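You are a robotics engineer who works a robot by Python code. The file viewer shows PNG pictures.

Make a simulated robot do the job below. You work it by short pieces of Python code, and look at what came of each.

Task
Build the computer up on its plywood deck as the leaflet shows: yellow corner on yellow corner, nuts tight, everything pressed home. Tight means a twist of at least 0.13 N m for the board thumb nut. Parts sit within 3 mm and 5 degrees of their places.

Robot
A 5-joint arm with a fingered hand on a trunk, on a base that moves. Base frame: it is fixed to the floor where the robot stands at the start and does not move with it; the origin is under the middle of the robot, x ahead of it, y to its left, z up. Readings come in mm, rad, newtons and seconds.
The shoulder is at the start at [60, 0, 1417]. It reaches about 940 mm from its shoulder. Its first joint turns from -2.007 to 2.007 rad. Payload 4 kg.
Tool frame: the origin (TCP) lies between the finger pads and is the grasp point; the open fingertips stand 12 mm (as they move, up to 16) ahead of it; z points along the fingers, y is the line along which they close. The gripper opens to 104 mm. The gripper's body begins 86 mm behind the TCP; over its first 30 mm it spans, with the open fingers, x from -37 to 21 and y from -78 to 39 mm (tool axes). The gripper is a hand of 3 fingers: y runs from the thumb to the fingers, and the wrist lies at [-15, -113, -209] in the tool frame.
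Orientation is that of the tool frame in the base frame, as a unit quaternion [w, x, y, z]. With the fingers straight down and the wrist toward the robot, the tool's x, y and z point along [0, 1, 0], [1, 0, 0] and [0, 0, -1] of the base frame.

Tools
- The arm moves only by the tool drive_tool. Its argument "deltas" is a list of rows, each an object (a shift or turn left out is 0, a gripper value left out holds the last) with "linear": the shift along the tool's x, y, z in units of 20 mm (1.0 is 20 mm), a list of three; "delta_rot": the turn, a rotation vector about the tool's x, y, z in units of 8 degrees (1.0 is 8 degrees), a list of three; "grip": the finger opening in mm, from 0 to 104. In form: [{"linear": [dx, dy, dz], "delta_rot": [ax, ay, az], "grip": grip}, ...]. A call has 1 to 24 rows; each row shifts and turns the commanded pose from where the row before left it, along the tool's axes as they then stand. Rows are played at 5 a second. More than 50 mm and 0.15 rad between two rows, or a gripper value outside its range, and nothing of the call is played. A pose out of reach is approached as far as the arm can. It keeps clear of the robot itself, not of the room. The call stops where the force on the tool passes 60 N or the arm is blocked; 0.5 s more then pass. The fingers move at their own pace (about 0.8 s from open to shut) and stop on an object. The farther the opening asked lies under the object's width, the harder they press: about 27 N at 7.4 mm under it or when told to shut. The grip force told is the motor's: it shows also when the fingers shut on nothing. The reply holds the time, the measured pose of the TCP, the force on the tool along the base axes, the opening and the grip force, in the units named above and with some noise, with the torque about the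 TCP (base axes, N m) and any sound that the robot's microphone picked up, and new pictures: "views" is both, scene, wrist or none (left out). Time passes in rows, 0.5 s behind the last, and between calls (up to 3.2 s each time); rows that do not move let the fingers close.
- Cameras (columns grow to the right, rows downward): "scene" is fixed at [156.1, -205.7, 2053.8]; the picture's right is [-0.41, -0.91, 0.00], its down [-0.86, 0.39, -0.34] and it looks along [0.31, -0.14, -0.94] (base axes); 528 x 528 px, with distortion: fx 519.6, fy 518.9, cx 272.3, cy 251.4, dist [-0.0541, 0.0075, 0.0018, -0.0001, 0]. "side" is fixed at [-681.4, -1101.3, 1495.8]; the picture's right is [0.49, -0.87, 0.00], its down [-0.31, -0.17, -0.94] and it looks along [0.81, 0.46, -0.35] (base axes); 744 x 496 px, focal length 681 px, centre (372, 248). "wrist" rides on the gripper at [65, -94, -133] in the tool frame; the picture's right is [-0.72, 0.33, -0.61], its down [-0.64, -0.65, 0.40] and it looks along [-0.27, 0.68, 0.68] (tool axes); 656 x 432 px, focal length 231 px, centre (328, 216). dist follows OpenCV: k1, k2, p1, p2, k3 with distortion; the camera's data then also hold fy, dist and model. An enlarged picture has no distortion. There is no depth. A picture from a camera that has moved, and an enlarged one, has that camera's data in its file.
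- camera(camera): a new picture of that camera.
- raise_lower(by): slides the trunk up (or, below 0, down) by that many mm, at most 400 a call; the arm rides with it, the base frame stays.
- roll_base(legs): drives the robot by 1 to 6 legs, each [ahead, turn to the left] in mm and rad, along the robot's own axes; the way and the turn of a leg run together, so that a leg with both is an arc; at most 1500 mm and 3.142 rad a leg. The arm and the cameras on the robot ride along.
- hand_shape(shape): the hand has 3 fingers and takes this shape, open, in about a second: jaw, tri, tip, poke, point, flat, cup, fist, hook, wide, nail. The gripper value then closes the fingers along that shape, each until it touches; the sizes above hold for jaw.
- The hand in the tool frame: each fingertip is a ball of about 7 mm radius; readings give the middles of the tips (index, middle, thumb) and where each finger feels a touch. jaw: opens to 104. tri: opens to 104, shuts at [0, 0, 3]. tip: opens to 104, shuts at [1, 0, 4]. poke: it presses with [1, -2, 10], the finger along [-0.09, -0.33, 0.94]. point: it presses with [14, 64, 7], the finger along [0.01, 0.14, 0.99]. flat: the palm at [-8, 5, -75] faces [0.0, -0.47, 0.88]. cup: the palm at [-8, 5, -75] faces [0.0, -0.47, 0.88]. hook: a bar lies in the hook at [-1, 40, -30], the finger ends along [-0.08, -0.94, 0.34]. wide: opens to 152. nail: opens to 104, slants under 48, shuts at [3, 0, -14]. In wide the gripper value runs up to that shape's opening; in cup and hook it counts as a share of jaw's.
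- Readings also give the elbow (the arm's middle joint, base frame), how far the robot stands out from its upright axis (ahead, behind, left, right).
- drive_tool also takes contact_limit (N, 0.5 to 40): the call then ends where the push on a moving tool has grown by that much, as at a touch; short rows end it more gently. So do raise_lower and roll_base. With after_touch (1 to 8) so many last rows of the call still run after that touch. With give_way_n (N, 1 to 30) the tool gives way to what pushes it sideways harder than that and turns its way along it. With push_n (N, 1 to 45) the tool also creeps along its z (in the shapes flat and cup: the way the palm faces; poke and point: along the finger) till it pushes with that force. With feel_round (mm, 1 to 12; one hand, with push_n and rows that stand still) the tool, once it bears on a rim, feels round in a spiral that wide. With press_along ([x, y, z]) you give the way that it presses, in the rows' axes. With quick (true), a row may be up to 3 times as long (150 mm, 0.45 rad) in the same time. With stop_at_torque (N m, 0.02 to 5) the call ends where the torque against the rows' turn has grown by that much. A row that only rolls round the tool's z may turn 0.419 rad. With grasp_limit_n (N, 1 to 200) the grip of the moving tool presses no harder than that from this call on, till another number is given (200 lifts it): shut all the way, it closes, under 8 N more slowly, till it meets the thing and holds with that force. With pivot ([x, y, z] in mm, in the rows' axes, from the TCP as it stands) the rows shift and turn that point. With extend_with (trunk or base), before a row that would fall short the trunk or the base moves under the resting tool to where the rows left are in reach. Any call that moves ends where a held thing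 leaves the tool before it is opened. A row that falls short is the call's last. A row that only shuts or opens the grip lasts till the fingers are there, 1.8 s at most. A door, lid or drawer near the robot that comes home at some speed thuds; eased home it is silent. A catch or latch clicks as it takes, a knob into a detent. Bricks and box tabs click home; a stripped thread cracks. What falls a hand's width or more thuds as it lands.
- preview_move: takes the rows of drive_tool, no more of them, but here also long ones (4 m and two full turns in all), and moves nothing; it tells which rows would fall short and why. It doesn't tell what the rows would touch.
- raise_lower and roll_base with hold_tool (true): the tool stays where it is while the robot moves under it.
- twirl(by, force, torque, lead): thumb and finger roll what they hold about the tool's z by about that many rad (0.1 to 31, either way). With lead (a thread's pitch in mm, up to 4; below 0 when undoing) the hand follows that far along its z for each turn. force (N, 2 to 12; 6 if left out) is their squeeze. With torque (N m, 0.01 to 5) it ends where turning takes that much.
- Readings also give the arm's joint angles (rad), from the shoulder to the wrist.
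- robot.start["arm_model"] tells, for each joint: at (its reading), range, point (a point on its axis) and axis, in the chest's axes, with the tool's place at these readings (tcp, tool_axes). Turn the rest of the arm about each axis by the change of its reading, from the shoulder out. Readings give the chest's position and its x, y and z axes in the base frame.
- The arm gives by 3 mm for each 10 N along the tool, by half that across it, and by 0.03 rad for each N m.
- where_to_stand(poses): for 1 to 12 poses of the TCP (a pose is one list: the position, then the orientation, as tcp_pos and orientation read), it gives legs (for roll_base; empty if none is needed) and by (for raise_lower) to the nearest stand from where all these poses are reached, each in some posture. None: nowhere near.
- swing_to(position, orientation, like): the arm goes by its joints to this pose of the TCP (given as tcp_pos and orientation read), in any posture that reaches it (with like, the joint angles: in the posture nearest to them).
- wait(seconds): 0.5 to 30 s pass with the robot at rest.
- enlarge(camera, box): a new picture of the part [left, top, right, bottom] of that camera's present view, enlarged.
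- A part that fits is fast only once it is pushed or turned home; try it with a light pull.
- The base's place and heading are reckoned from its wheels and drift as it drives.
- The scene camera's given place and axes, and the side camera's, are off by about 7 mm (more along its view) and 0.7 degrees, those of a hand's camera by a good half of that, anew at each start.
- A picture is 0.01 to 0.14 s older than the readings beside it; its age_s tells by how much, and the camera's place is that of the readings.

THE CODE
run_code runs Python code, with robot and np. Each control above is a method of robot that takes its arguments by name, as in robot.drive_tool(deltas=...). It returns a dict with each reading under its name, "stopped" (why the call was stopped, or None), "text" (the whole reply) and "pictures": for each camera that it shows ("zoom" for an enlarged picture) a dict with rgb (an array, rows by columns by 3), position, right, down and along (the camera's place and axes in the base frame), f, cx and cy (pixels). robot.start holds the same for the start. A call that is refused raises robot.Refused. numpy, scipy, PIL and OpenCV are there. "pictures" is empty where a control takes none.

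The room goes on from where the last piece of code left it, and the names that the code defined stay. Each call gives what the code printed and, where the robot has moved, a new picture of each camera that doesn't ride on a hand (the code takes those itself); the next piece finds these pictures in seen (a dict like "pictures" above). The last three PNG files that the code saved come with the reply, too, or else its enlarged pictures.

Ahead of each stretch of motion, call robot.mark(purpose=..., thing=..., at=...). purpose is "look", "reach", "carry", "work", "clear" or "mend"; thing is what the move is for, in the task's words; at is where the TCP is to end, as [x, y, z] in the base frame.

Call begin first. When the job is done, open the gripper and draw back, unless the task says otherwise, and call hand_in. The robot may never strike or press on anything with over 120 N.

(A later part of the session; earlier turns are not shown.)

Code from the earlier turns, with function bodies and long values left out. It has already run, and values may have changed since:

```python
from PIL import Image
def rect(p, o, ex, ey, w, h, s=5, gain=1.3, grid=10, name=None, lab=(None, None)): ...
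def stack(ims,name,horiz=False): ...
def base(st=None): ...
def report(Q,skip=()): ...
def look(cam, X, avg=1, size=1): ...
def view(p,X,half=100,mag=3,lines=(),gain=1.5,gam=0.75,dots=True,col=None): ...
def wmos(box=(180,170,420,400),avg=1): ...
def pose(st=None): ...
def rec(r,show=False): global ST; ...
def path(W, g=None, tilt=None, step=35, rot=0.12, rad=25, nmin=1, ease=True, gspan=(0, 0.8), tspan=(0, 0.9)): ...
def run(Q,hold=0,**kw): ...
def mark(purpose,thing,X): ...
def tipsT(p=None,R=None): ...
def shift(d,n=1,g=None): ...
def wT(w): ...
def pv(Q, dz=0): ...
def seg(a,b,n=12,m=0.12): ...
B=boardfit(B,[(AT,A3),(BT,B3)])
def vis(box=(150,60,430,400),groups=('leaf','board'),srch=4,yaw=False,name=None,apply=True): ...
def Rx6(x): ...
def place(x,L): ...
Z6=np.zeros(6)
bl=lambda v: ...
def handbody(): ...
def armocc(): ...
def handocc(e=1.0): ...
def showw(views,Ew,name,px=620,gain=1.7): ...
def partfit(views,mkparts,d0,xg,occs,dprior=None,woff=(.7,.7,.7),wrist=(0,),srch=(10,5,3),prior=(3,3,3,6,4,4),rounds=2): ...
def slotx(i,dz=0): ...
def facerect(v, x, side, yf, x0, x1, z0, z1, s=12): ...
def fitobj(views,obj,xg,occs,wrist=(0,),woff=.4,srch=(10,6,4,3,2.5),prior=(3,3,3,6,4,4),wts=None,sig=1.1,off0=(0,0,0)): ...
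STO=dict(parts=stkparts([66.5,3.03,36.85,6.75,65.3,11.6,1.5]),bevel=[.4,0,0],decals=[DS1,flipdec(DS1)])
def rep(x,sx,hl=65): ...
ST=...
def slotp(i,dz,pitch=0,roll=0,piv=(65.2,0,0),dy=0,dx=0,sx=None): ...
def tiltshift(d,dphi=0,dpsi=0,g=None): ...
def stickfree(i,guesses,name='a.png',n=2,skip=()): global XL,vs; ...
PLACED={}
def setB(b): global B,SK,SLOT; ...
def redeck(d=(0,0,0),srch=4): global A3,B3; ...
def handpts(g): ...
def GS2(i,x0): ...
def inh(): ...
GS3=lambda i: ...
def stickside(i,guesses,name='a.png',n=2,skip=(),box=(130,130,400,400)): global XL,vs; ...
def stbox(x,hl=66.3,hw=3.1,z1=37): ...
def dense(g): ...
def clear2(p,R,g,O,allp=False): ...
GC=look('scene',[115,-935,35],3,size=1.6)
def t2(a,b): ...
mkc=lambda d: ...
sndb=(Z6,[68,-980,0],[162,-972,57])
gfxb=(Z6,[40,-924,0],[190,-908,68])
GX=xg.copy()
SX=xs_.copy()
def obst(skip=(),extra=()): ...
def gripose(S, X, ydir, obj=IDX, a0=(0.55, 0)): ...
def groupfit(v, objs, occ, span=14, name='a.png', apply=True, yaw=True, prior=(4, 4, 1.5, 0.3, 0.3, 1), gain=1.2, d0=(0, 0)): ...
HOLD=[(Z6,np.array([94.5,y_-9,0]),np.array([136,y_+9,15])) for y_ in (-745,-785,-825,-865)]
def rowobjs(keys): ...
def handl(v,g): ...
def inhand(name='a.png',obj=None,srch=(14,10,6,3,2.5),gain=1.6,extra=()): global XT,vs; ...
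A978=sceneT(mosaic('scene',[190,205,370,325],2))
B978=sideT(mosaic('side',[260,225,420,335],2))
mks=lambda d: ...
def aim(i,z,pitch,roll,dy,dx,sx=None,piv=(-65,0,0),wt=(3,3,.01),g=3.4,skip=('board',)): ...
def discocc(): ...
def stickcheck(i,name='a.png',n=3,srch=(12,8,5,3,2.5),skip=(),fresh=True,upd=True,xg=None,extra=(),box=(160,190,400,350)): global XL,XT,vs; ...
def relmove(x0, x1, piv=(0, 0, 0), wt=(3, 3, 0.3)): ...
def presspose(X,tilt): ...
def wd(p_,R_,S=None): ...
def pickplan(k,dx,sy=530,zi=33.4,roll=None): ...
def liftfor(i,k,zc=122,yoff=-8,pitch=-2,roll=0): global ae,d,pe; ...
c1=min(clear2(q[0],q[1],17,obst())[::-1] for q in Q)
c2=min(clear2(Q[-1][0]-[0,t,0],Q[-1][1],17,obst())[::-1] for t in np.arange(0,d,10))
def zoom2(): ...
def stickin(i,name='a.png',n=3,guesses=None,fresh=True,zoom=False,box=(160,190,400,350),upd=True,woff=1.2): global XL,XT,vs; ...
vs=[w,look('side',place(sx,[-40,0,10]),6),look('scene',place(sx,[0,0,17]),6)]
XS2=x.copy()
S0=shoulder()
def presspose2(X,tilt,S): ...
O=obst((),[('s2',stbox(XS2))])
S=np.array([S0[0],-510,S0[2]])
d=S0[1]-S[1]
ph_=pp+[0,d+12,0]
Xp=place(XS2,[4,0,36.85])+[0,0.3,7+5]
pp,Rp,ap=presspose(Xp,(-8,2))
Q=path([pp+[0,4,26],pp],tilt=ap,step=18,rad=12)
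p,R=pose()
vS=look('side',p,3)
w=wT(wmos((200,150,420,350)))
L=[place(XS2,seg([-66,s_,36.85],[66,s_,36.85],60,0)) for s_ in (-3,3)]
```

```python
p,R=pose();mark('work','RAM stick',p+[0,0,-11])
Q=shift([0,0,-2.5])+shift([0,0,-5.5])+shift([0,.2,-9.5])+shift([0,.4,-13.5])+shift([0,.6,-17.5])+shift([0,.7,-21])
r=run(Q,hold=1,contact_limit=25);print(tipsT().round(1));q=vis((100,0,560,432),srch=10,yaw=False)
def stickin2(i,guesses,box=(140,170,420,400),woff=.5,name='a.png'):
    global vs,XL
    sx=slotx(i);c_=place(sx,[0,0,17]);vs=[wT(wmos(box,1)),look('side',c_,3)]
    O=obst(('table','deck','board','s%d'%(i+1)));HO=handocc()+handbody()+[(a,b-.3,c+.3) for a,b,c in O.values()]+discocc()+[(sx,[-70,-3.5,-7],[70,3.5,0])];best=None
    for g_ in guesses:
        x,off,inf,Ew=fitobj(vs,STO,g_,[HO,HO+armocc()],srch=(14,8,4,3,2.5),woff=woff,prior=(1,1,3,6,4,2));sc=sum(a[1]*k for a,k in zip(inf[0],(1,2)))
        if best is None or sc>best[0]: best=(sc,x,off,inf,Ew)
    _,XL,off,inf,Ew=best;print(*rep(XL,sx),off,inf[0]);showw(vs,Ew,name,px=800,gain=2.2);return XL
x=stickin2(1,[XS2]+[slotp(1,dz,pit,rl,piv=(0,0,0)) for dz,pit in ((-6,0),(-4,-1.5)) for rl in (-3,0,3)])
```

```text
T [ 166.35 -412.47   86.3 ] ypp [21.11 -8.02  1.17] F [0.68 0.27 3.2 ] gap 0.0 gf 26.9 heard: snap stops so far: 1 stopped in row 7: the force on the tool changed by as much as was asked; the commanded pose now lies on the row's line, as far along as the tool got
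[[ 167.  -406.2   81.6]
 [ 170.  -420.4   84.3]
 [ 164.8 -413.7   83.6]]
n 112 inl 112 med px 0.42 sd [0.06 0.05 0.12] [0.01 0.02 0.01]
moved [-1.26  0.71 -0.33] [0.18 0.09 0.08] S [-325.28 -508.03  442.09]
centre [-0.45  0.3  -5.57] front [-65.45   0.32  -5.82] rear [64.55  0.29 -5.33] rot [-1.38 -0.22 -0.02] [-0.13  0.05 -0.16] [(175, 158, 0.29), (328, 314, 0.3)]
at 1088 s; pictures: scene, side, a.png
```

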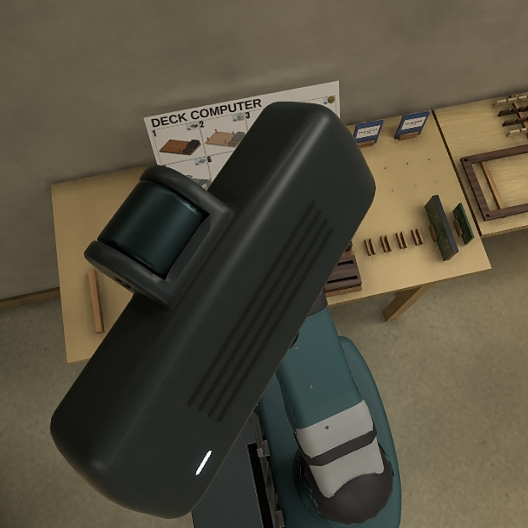

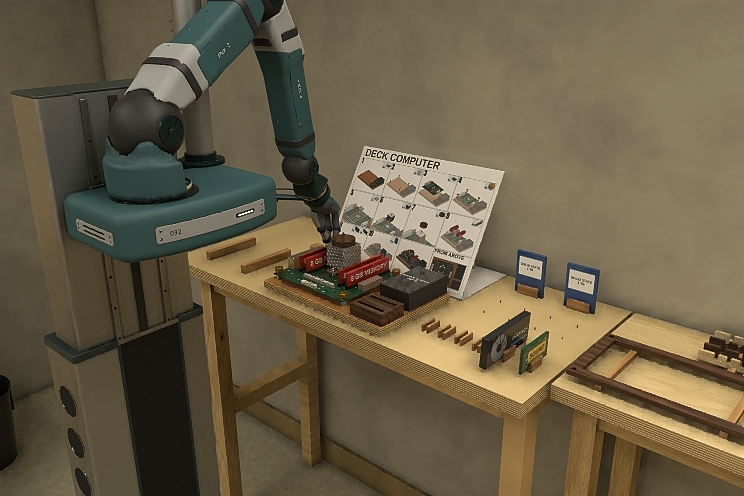

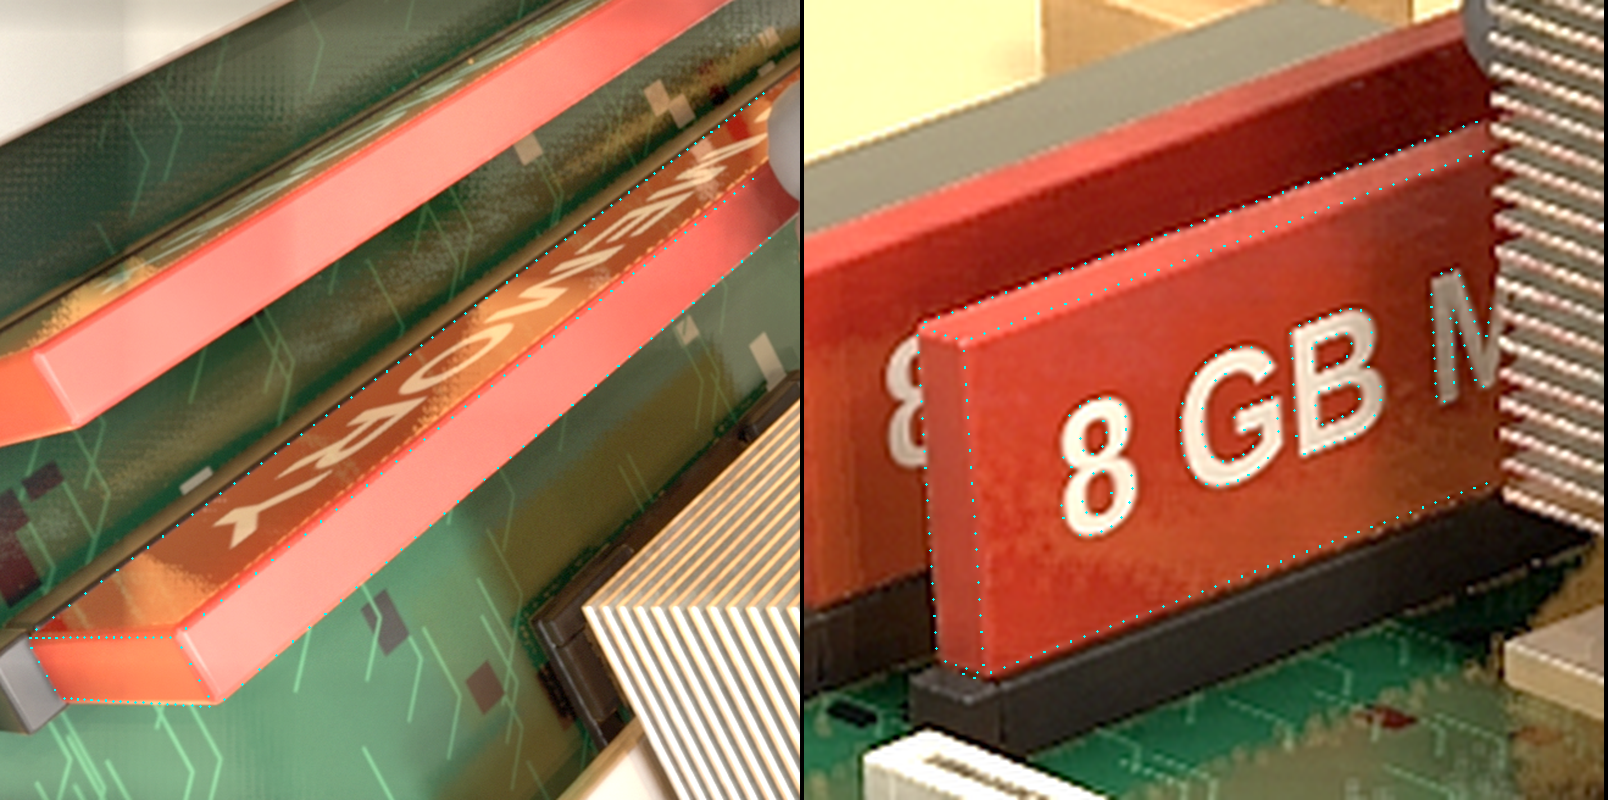

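```python
x2=XL.copy();PLACED['s2']=([22.05-66.3,53-3.1,0],[22.05+66.3,53+3.1,37.8]);setB(B)
x1=stickin2(0,[slotp(0,-6,0,0,piv=(0,0,0))],name='b.png')
v=look('side',place(slotx(1),[-60,10,10]),6)
stack([view(v,place(slotx(1),[-62,11,6]),70,8,gain=2.6)],'a.png',True)
```

```text
centre [-0.04 -0.19 -5.85] front [-65.04  -0.15  -5.91] rear [64.96 -0.23 -5.79] rot [-1.5  -0.06 -0.03] [ 0.04 -0.02  0.14] [(144, 131, 0.34), (171, 166, 0.3)]
at 1088 s; pictures: b.png, a.png
```

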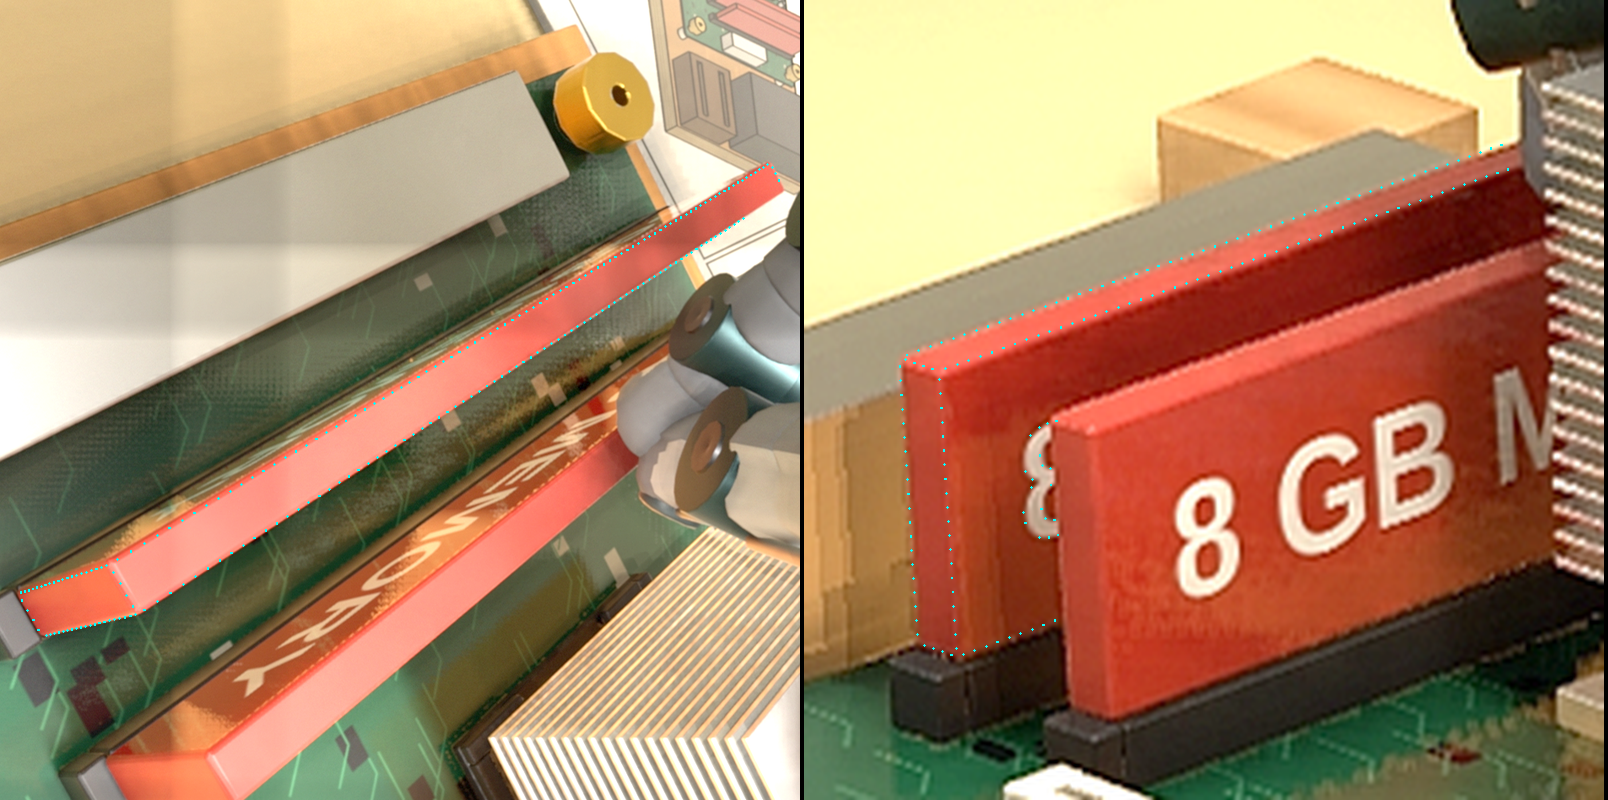

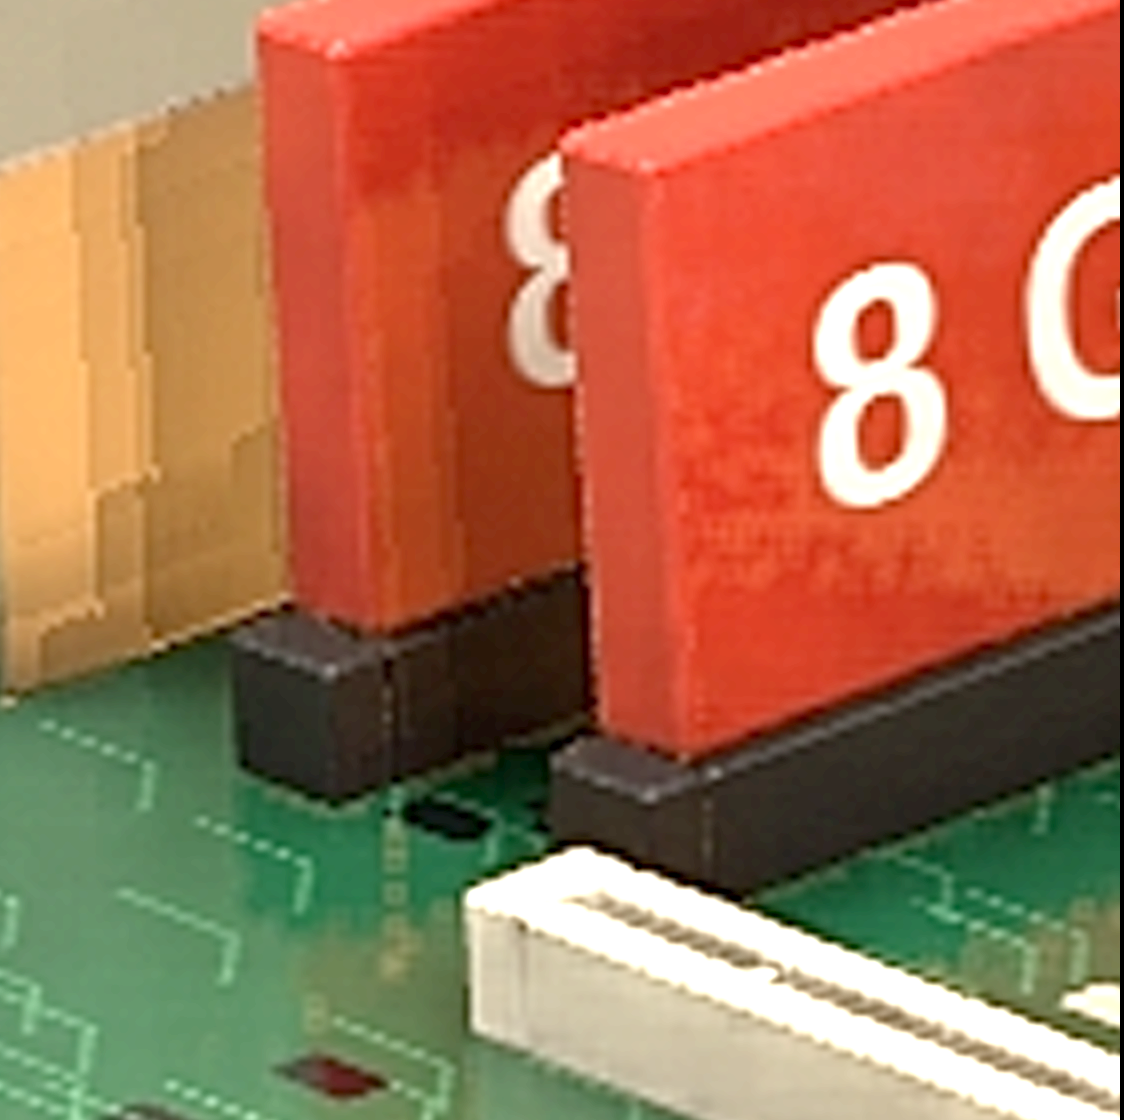

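```python
p,R=pose();mark('clear','RAM stick',p+[0,4,50])
r=run(shift([0,0,7])+shift([-2,1.5,22])+shift([-5,3,42])+shift([-6,4,54]),hold=1);q=vis((100,0,560,432),srch=10,yaw=False)
x1=stickin2(0,[slotp(0,-6,0,0,piv=(0,0,0))],name='b.png',box=(110,200,380,432));x2=stickin2(1,[slotp(1,-6,0,0,piv=(0,0,0))],box=(110,200,380,432))
```

```text
T [ 158.89 -407.84  140.1 ] ypp [21.69 -8.05  1.  ] F [-0.86 -0.49  0.1 ] gap 0.0 gf 26.7 stops so far: 1
n 143 inl 142 med px 0.44 sd [0.09 0.06 0.15] [0.01 0.03 0.01]
moved [ 0.09 -0.66 -0.78] [0.13 0.15 0.06] S [-324.89 -508.66  441.51]
centre [-0.09 -0.22 -5.96] front [-65.09  -0.17  -6.01] rear [64.91 -0.26 -5.92] rot [-1.33 -0.04 -0.04] [ 0.14 -0.02  0.35] [(169, 143, 0.41), (178, 174, 0.47)]
centre [-0.72 -0.93 -5.95] front [-65.72  -0.8   -5.76] rear [64.28 -1.06 -6.13] rot [-3.42  0.16 -0.11] [ 0.21 -0.51  0.17] [(246, 189, 0.41), (331, 296, 0.29)]
at 1089 s; pictures: scene, side, b.png, a.png
```

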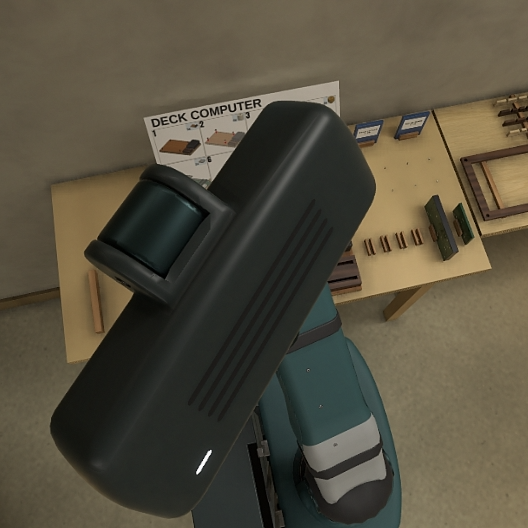

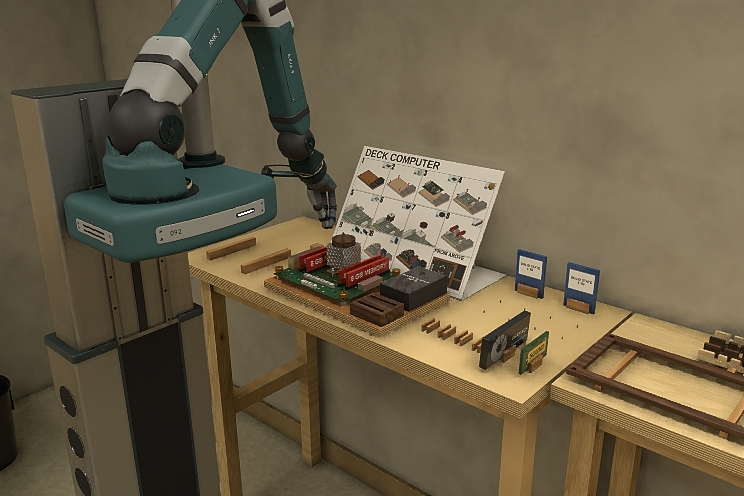

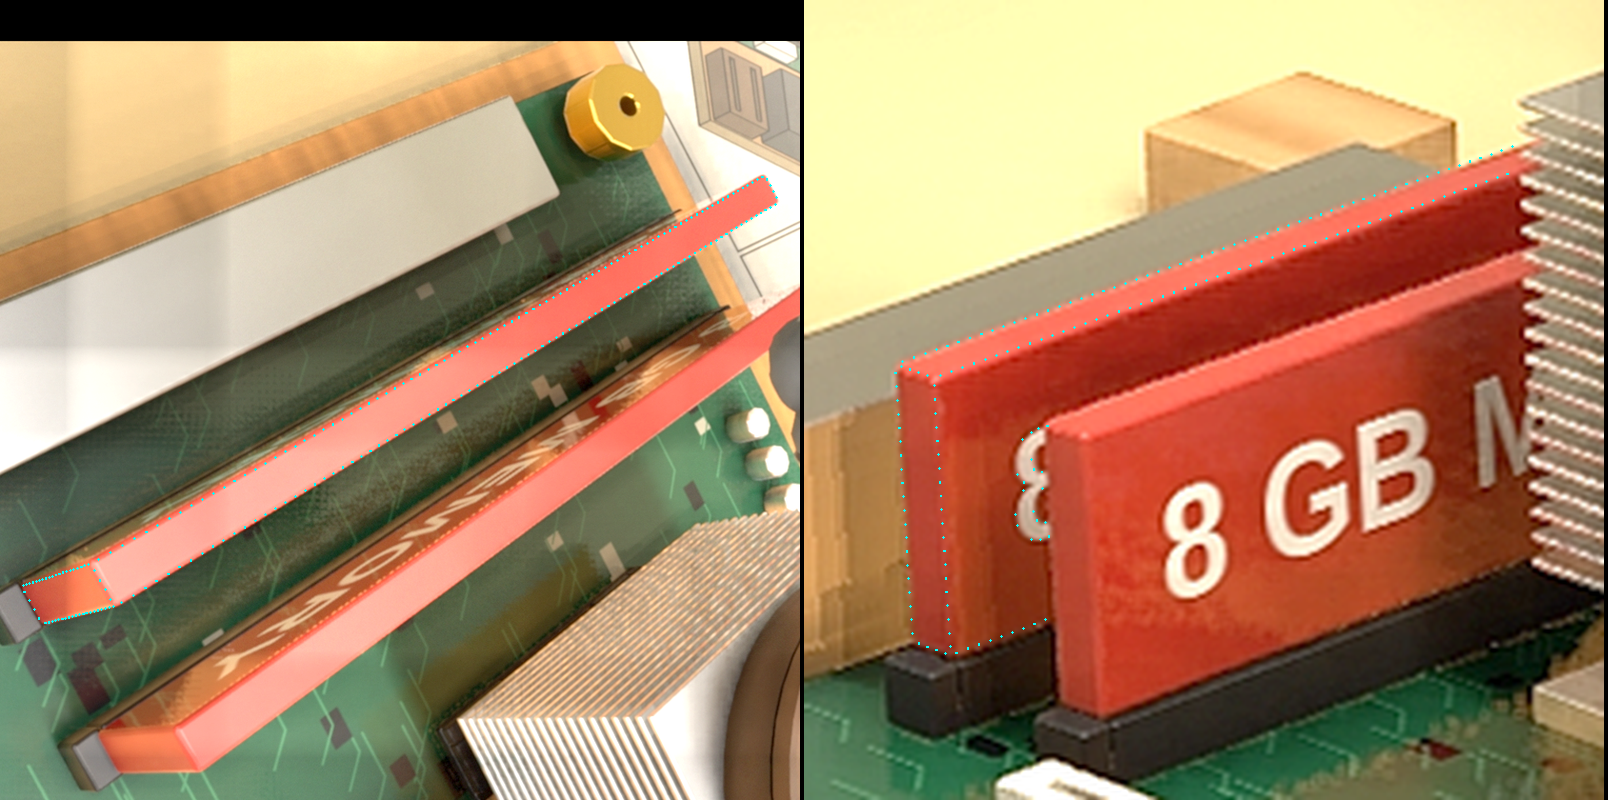

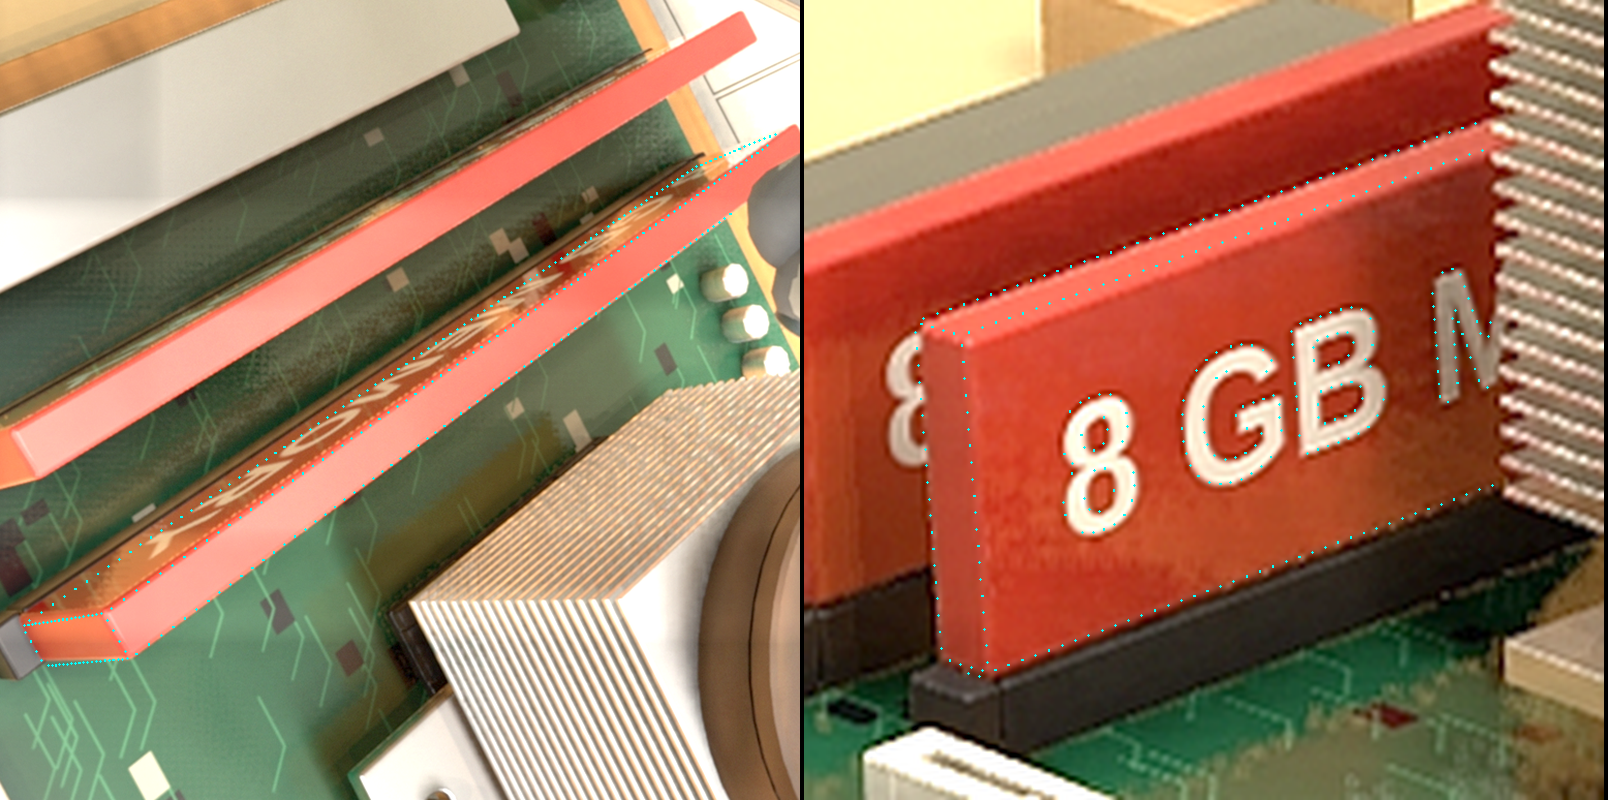

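```python
W1089=wT(wmos((100,60,560,432),1))
a_=np.array([262,4.]);b_=np.array([413,265.]);e_=(b_-a_)/np.linalg.norm(b_-a_);up=np.array([e_[0],0,e_[1]])
o=np.array([262,-296,4.])+up*98
im1=rect(W1089,o,(0,-1,0),-up,115,98,s=7,gain=1.5,grid=0);im2=rect(W1089,o+[0,-100,0],(0,-1,0),-up,160,98,s=7,gain=1.5,grid=0)
stack([im1,im2],'a.png',True)
xb=np.r_[B[:3],0,0,np.radians(B[5])*100];Rm=Rx6(xb)
ims=[rect(v,place(xb,[-48,58,7]),-Rm[:,1],-Rm[:,0],116,48,s=8,gain=g_,grid=0) for v,g_ in ((A978,1.25),(B978,1.2),(W1089,1.3))]
stack(ims,'b.png')
```

```text
at 1089 s; pictures: a.png, b.png
```

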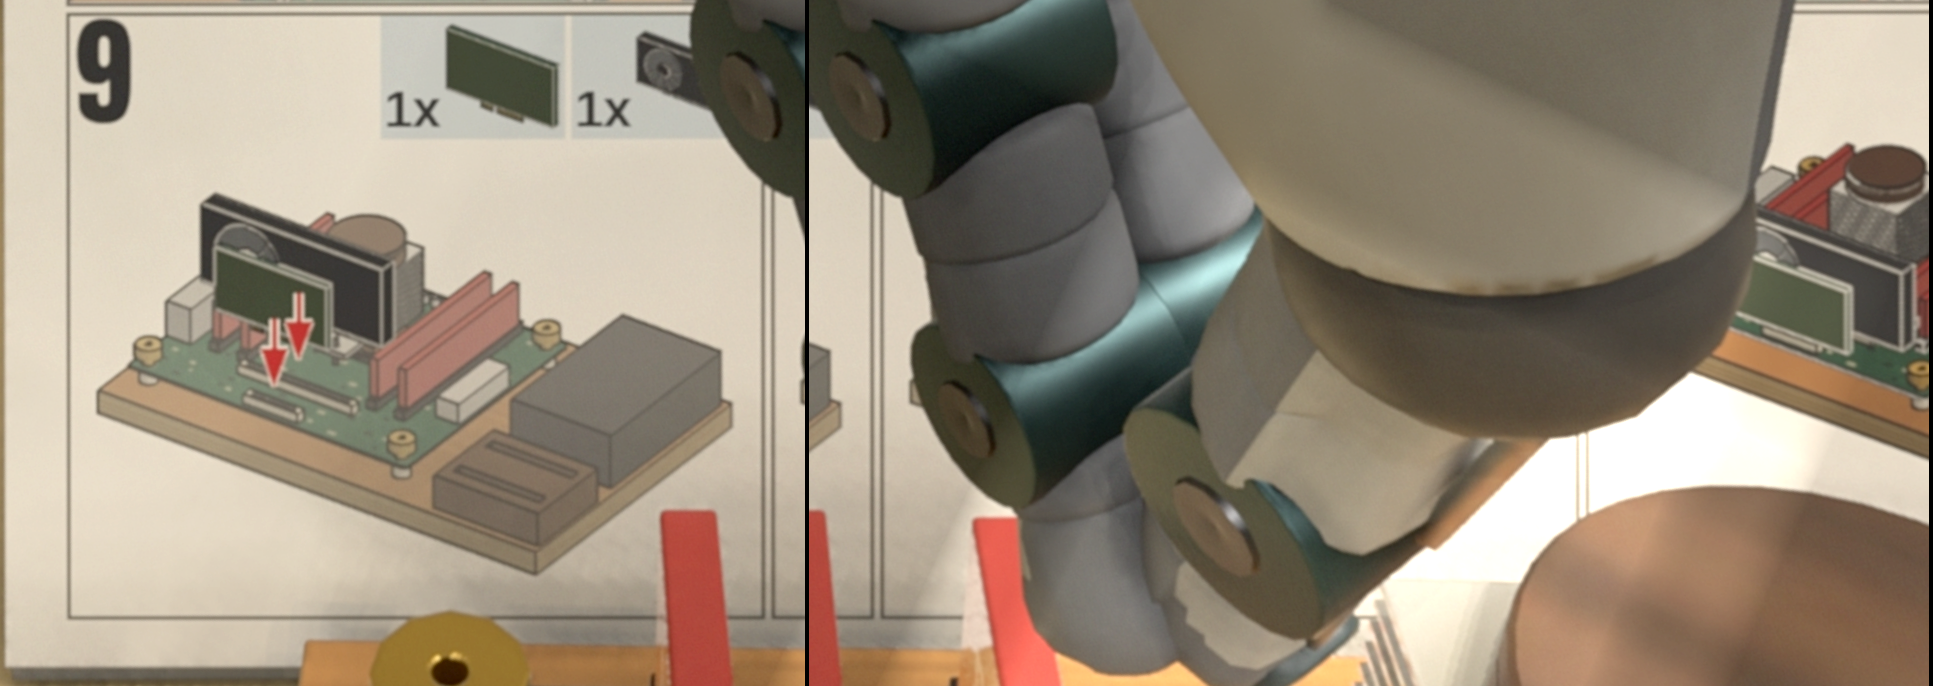

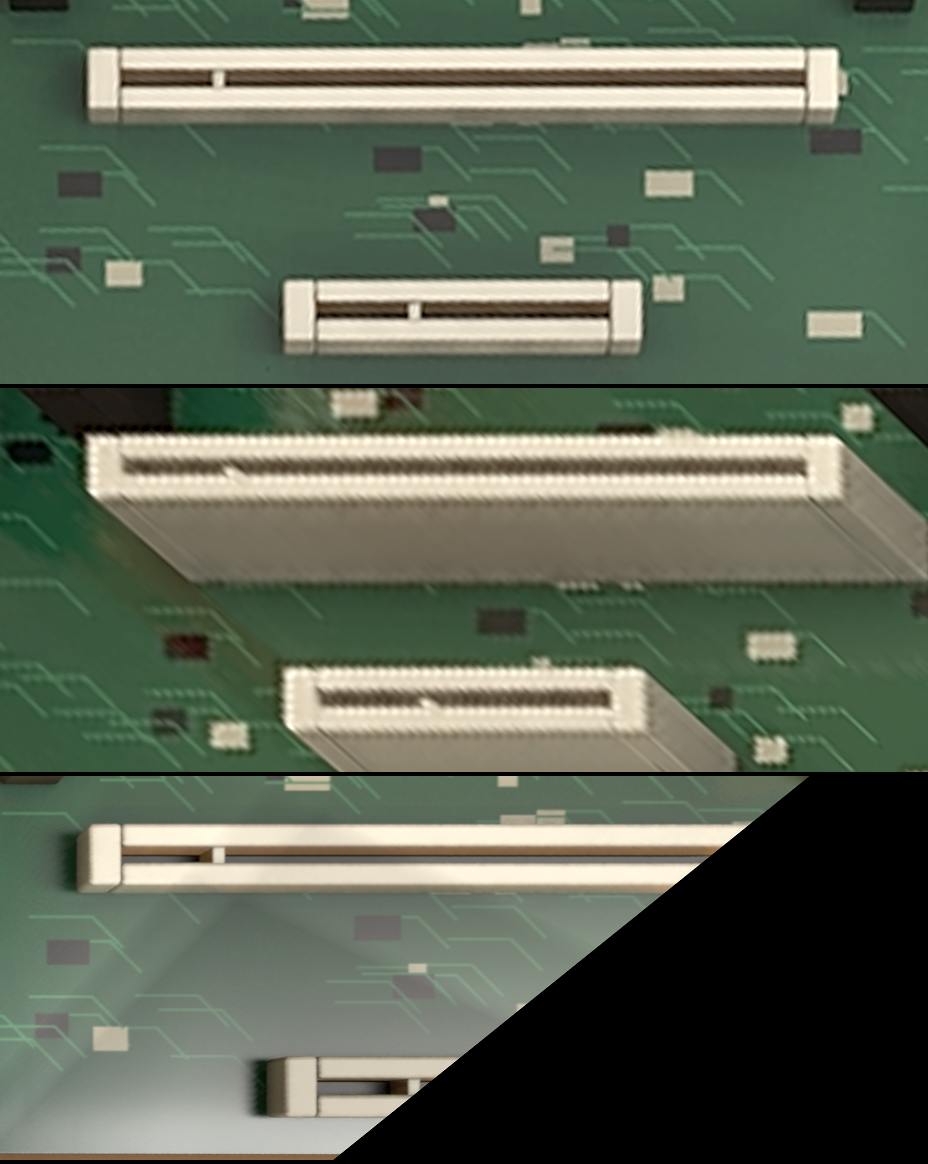

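```python
GS=look('side',[115,-935,35],6,size=1.35)
imS,mpS=facerect(GS,SX,-1,-2.9,-47,47,5,57,s=12);imG,mpG=facerect(GS,GX,-1,-7,-75,75,5,69,s=12)
imS2,mpS2=facerect(GC,SX,1,2.9,-47,47,5,57,s=12);imG2,mpG2=facerect(GC,GX,1,7,-75,75,5,69,s=12)
g_=lambda a,k=1.8:Image.fromarray((255*(a/255.*k).clip(0,1)**.8).astype(np.uint8))
stack([g_(imS).resize((752,416)),g_(imG).resize((1200,512))],'a.png',True);stack([g_(imS2,3).resize((752,416)),g_(imG2,3).resize((1200,512))],'b.png',True)
```

```text
at 1089 s; pictures: a.png, b.png
```

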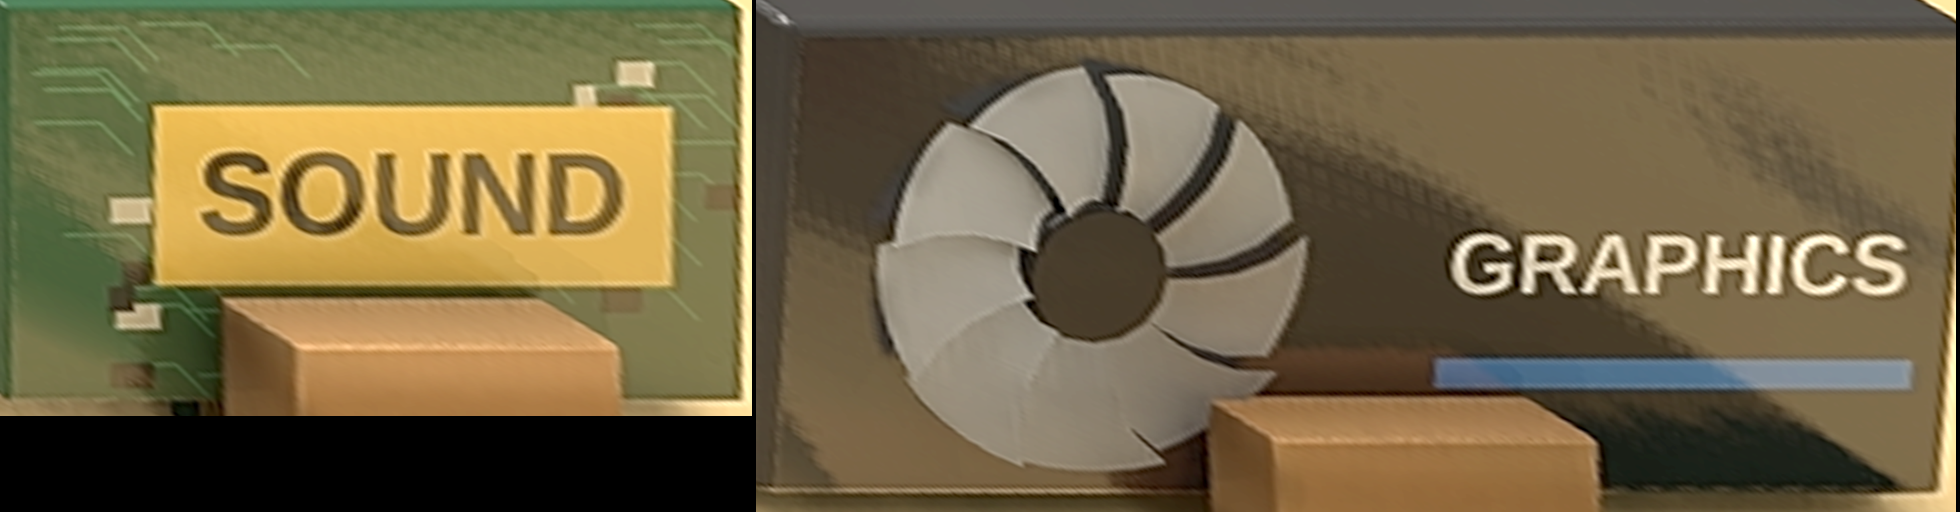

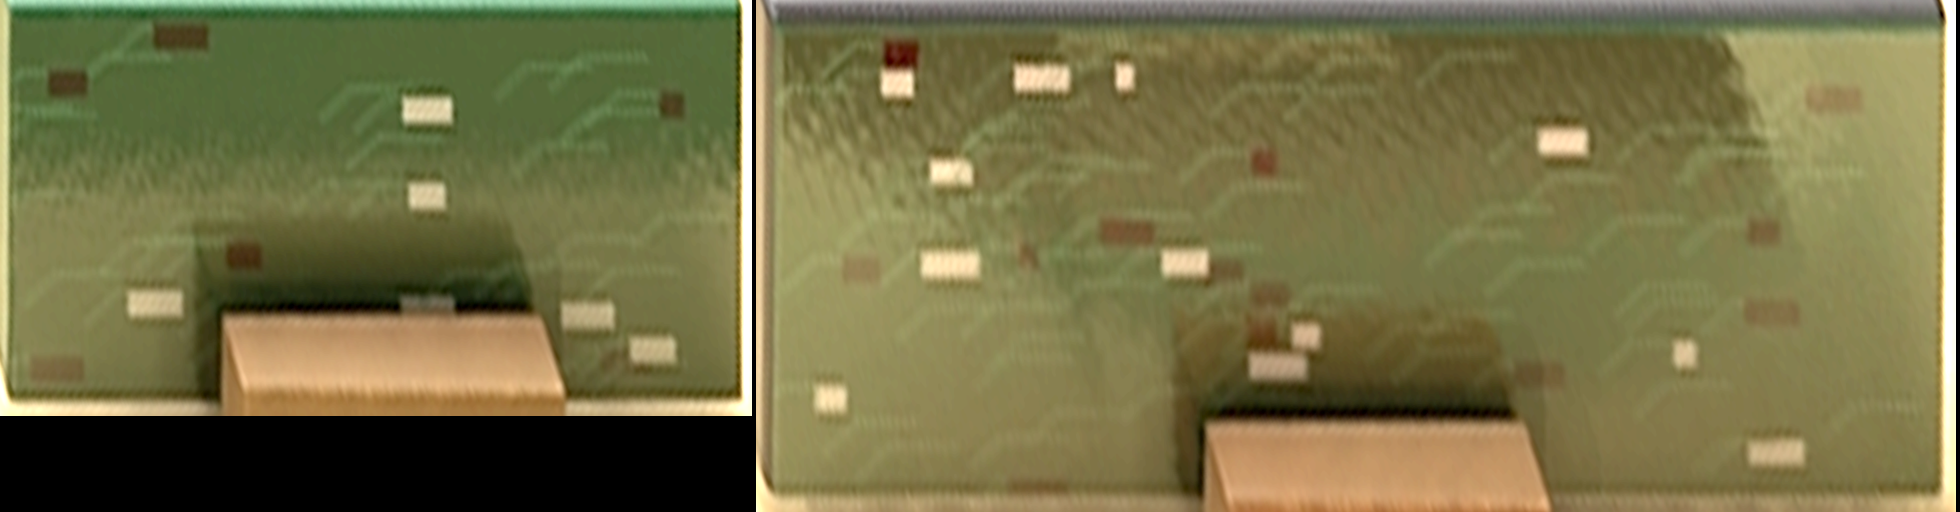

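```python
GC=look('scene',[115,-935,35],4,size=1.6)
oc=[(Z6,[94,-928,0],[137,-902,21]),(Z6,[94,-984,0],[137,-967,21])]+HOLD
best=None
for rl in (1.5,3,4.5,6):
    g0=GX.copy();g0[3]=rl/.573;g0[1]+=np.radians(rl-1.5)*18
    x,o,dg,inf,Eg=partfit([GS,GC],mkc,[73.8,7,67.9],g0,[oc+[sndb]]*2,dprior=[.3,.2,.3],wrist=(),srch=(8,5,3),prior=(3,3,.2,6,2,2));sc=sum(a[1] for a in inf[0]);print(x[:3],x[3:]*.573,dg,inf[0])
    if best is None or sc>best[0]: best=(sc,x,dg,Eg)
_,GX,dg,Eg=best
SX,o,ds_,inf,Es=partfit([GS,GC],mkc,[46,3,56],SX,[oc+[gfxb]]*2,dprior=[1,.5,.5],wrist=(),srch=(8,5,3),prior=(3,3,.2,6,2,2));print(SX[:3],SX[3:]*.573,ds_,inf)
stack(showw([GS,GC],Eg,None,px=500)+showw([GS,GC],Es,None,px=480),'a.png',True)
imS,mpS=facerect(GS,SX,-1,-ds_[1],-47,47,5,57,s=12);imG,mpG=facerect(GS,GX,-1,-dg[1],-75,75,5,69,s=12)
stack([g_(imS).resize((752,416)),g_(imG).resize((1200,512))],'b.png',True)
```

```text
[ 114.94 -914.32    0.07] [3.48 0.01 0.06] [73.72  6.86 67.89] [(212, 182, 0.26), (292, 288, 0.22)]
[ 114.94 -914.32    0.08] [3.47 0.01 0.06] [73.73  6.86 67.88] [(215, 184, 0.25), (292, 287, 0.22)]
[ 114.95 -914.32    0.07] [3.48 0.01 0.06] [73.72  6.86 67.89] [(214, 180, 0.24), (292, 288, 0.22)]
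[ 114.94 -914.31    0.07] [3.49 0.01 0.07] [73.72  6.86 67.89] [(215, 181, 0.25), (292, 288, 0.22)]
[ 115.07 -975.08    0.03] [1.16 0.   0.1 ] [45.83  2.84 56.01] ([(183, 177, 0.25), (193, 189, 0.19)], array([0.13, 0.12, 0.14, 0.26, 0.26, 0.14]))
at 1089 s; pictures: a.png, b.png
```

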